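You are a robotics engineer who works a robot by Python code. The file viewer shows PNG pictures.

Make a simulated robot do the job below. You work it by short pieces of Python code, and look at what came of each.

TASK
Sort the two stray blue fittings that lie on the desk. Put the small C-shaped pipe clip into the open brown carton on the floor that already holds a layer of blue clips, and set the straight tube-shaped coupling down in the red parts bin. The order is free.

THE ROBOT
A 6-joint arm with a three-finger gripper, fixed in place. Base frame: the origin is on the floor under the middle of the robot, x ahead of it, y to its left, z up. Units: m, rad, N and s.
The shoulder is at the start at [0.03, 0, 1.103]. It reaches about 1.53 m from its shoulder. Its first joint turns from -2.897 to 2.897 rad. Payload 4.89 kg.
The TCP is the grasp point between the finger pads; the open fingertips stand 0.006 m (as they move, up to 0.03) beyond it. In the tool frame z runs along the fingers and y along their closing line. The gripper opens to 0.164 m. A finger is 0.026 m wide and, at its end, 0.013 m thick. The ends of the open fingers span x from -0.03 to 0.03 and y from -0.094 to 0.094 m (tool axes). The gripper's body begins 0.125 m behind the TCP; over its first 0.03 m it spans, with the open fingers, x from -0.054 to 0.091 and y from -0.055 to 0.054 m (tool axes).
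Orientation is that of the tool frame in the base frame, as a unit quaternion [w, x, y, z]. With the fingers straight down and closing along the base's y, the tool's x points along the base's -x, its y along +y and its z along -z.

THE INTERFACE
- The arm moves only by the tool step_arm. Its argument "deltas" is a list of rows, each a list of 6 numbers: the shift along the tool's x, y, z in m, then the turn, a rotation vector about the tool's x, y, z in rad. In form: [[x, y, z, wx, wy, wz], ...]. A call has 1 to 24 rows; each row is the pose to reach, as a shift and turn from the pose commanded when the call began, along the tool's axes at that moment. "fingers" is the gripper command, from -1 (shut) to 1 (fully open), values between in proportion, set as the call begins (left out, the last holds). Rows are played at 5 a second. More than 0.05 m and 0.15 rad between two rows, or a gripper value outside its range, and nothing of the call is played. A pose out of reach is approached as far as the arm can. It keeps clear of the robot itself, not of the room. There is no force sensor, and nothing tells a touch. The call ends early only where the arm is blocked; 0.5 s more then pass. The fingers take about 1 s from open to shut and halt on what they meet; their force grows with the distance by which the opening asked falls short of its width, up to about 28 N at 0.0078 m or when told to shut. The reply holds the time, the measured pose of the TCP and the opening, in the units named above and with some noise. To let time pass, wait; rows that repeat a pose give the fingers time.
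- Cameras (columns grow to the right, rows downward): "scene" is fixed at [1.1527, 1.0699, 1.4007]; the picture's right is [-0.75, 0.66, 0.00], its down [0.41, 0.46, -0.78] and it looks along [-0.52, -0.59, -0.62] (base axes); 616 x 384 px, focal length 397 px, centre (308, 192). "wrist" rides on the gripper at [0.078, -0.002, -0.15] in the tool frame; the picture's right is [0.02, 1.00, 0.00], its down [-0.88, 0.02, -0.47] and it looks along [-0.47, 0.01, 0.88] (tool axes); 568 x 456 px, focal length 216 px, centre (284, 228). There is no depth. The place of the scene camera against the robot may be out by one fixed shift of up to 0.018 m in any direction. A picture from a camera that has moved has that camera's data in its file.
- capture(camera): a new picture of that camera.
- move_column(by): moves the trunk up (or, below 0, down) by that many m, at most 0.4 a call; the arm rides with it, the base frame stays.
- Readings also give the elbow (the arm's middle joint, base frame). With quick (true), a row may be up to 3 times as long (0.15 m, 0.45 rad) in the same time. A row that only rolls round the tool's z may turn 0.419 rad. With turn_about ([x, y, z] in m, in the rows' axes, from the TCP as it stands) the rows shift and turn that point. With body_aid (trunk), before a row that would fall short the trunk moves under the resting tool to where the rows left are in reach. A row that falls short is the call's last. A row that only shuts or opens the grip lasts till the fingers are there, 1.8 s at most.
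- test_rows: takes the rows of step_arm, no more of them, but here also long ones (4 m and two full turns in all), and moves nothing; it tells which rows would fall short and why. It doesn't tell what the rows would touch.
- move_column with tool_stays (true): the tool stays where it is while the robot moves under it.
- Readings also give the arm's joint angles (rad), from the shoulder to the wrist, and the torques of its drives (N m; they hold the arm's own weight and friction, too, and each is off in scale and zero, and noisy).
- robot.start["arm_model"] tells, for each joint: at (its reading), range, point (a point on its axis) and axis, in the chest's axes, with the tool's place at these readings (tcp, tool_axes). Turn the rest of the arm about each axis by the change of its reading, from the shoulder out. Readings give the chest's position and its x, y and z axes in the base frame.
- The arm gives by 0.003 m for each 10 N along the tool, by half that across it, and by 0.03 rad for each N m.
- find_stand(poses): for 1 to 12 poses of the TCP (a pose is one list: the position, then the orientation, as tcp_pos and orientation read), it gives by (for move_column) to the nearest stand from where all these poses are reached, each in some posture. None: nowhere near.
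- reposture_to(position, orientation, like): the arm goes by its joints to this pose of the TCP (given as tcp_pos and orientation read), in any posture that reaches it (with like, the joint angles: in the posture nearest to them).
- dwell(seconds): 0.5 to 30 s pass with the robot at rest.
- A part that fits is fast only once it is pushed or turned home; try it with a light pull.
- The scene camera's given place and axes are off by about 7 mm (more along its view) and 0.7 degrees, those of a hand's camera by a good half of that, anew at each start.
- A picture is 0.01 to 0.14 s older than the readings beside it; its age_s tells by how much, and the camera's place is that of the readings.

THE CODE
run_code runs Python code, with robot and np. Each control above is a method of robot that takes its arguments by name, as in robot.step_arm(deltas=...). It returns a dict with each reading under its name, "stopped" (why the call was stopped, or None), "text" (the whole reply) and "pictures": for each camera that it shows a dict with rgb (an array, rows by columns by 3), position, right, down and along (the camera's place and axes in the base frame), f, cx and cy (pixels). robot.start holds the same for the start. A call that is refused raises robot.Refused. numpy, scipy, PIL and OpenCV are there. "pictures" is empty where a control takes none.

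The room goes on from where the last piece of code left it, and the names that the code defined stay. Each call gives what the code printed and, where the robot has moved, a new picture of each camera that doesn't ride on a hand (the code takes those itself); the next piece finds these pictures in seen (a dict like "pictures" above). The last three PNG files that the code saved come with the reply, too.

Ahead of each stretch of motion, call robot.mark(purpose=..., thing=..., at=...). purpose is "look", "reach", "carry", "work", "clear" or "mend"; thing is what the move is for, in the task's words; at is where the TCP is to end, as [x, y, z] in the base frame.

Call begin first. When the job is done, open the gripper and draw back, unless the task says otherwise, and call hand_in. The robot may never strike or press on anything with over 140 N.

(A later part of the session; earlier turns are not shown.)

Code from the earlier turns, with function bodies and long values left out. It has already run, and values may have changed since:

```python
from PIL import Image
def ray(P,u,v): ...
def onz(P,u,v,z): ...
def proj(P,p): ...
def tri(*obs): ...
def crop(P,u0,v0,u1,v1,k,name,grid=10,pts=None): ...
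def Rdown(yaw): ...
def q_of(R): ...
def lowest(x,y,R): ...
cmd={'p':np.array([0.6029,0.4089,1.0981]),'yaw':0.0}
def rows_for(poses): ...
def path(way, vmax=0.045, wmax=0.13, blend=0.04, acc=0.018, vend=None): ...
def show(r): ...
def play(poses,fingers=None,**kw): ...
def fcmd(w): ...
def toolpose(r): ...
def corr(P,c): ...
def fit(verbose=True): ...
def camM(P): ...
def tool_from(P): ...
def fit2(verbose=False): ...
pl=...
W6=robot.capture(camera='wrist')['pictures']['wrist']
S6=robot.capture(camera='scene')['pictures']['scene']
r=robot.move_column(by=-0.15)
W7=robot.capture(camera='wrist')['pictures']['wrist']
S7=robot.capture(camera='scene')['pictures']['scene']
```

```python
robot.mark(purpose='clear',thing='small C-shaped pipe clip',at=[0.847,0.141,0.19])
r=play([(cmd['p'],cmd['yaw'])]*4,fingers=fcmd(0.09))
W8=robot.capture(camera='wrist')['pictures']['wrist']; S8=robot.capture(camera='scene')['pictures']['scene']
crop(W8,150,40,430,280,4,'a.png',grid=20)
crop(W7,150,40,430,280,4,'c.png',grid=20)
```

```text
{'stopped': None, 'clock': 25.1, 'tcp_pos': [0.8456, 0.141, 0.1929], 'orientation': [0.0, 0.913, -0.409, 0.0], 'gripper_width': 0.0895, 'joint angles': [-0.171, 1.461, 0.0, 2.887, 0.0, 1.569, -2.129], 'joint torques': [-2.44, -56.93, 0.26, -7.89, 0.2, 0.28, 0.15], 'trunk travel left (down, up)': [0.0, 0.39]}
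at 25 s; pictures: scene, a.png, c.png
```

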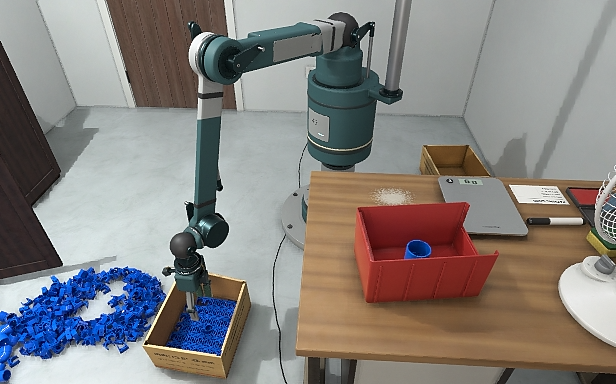

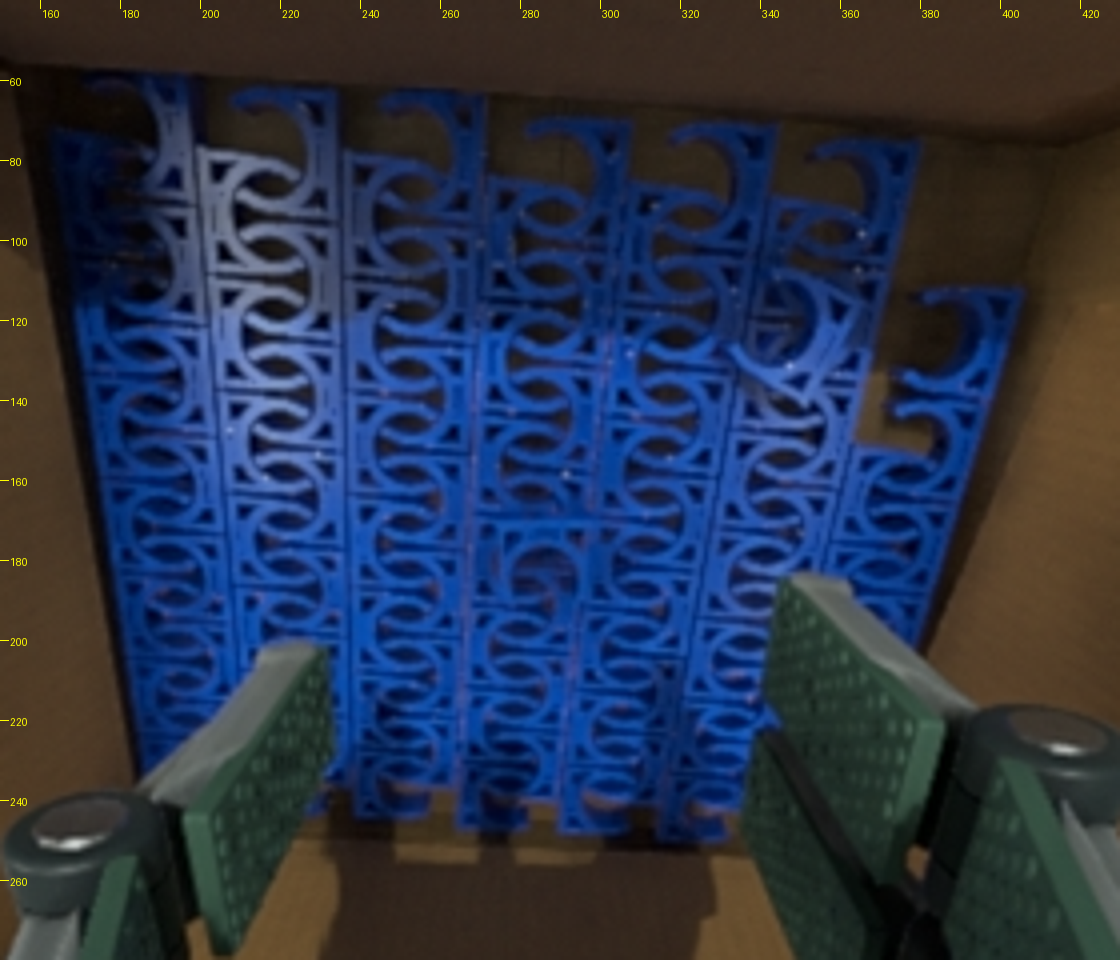

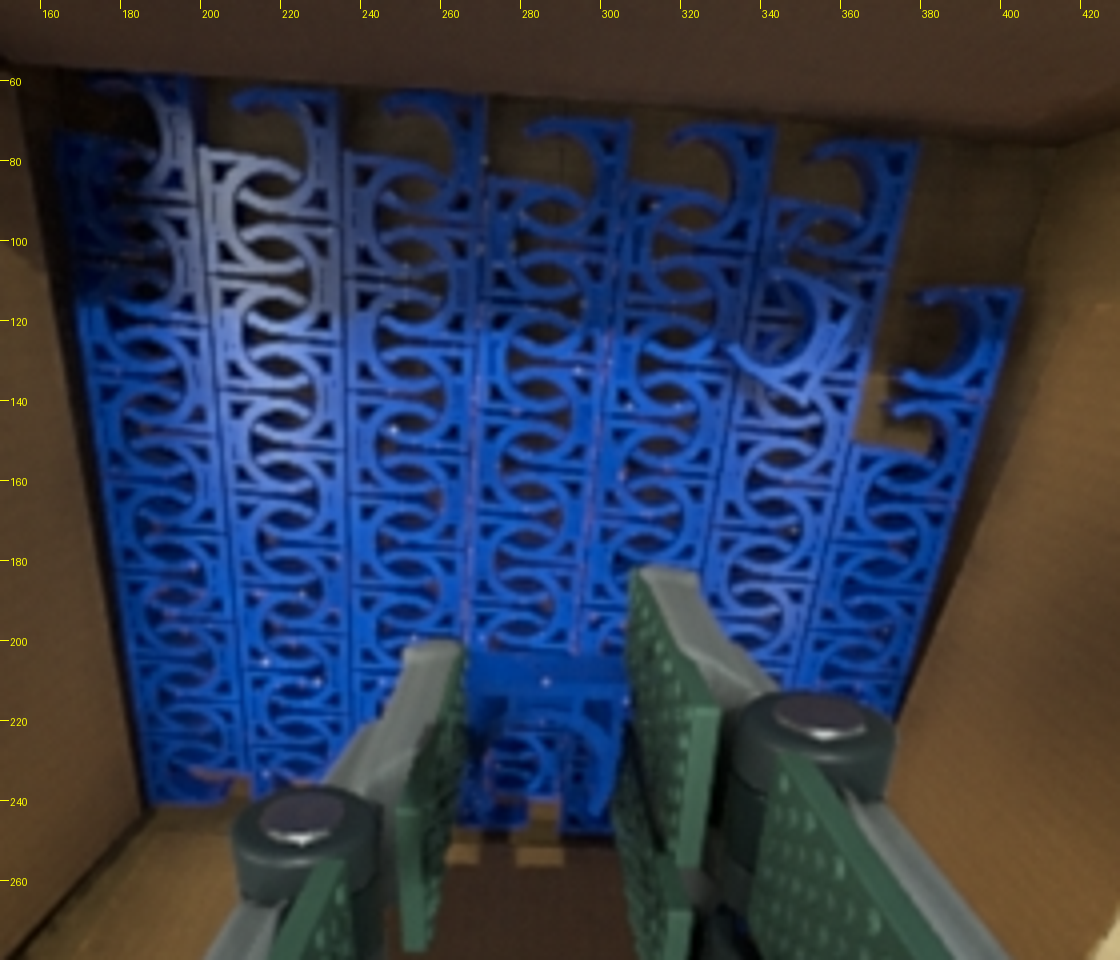

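```python
pl=path([([0.847,0.141,0.42],2.30)])
print(robot.test_rows(deltas=rows_for(pl))['text'])
robot.mark(purpose='clear',thing='small C-shaped pipe clip',at=[0.847,0.141,0.42])
r=play(pl,fingers=1)
W9=robot.capture(camera='wrist')['pictures']['wrist']; S9=robot.capture(camera='scene')['pictures']['scene']
crop(W9,170,40,410,240,5,'a.png',grid=20)
Image.fromarray(S9['rgb']).resize((1848,1152),Image.LANCZOS).save('scene.png')
```

```text
every row is in reach
{'stopped': None, 'clock': 27.0, 'tcp_pos': [0.8445, 0.1402, 0.4239], 'orientation': [0.001, 0.913, -0.409, 0.001], 'gripper_width': 0.1637, 'joint angles': [-0.171, 1.089, 0.0, 2.766, -0.002, 1.569, -2.129], 'joint torques': [-3.16, -54.93, 0.31, -10.33, 0.07, 0.16, 0.09], 'trunk travel left (down, up)': [0.0, 0.39]}
at 27 s; pictures: scene, a.png, scene.png
```

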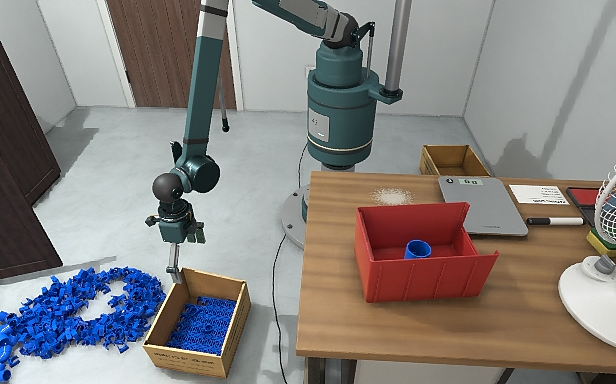

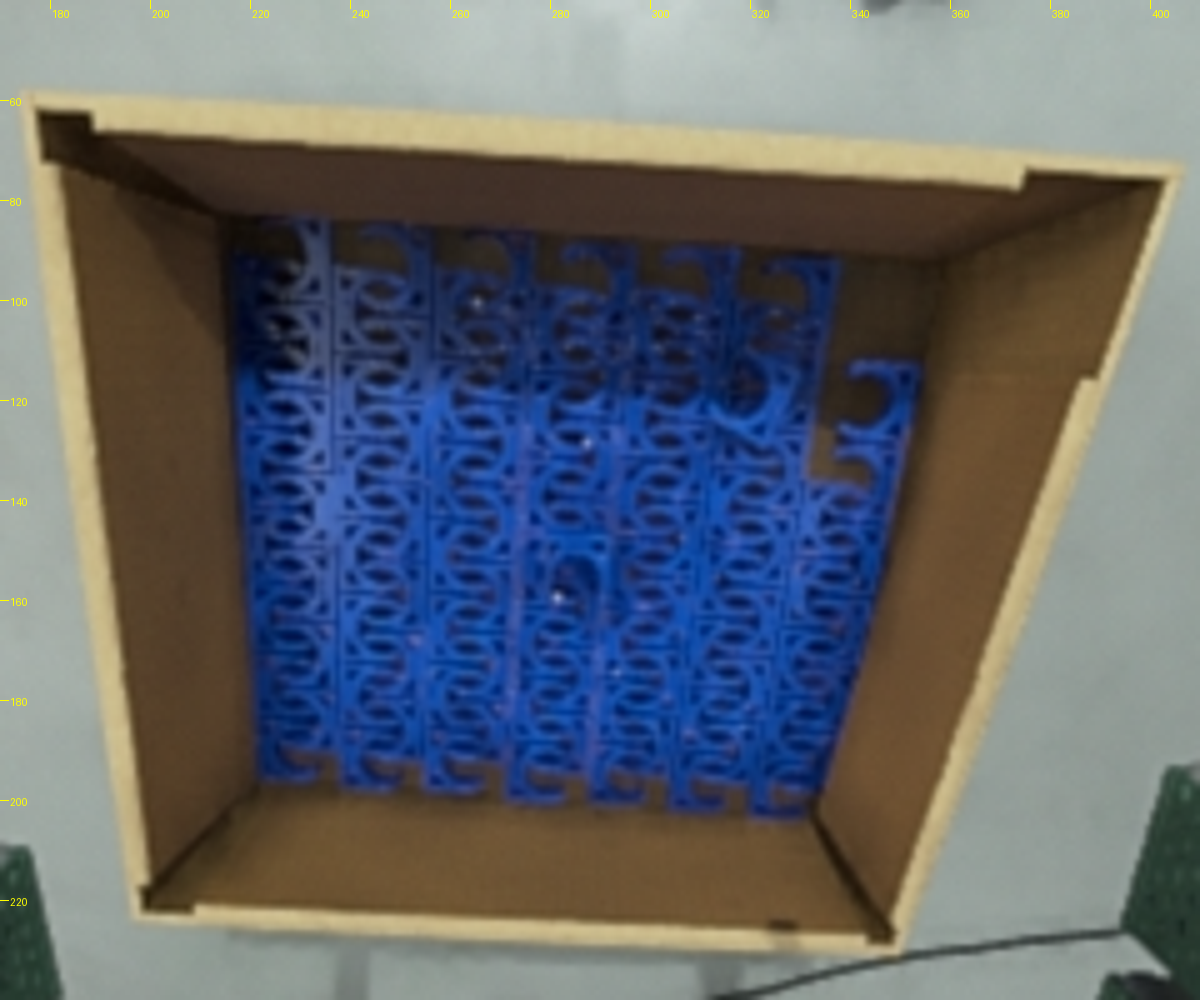

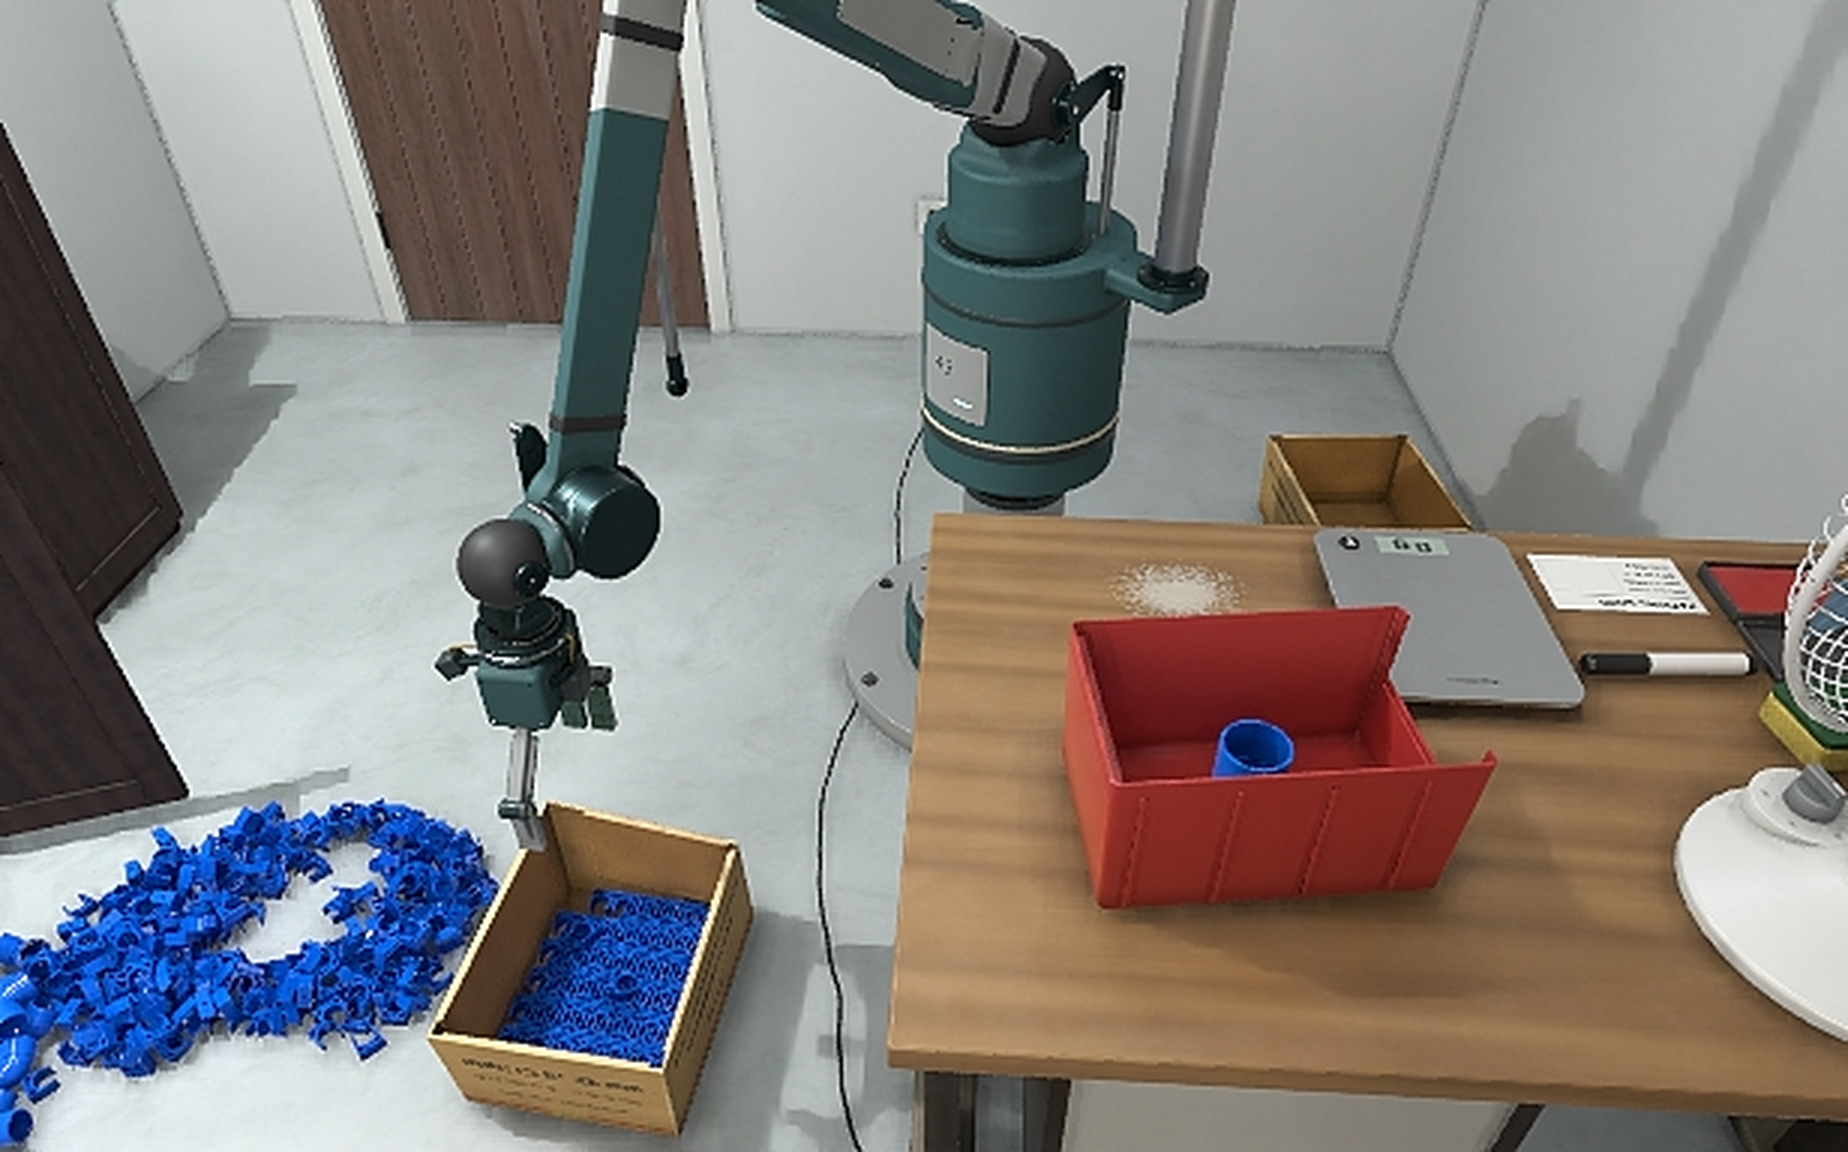

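Request:
hand_in()

```text
Handed in.
```

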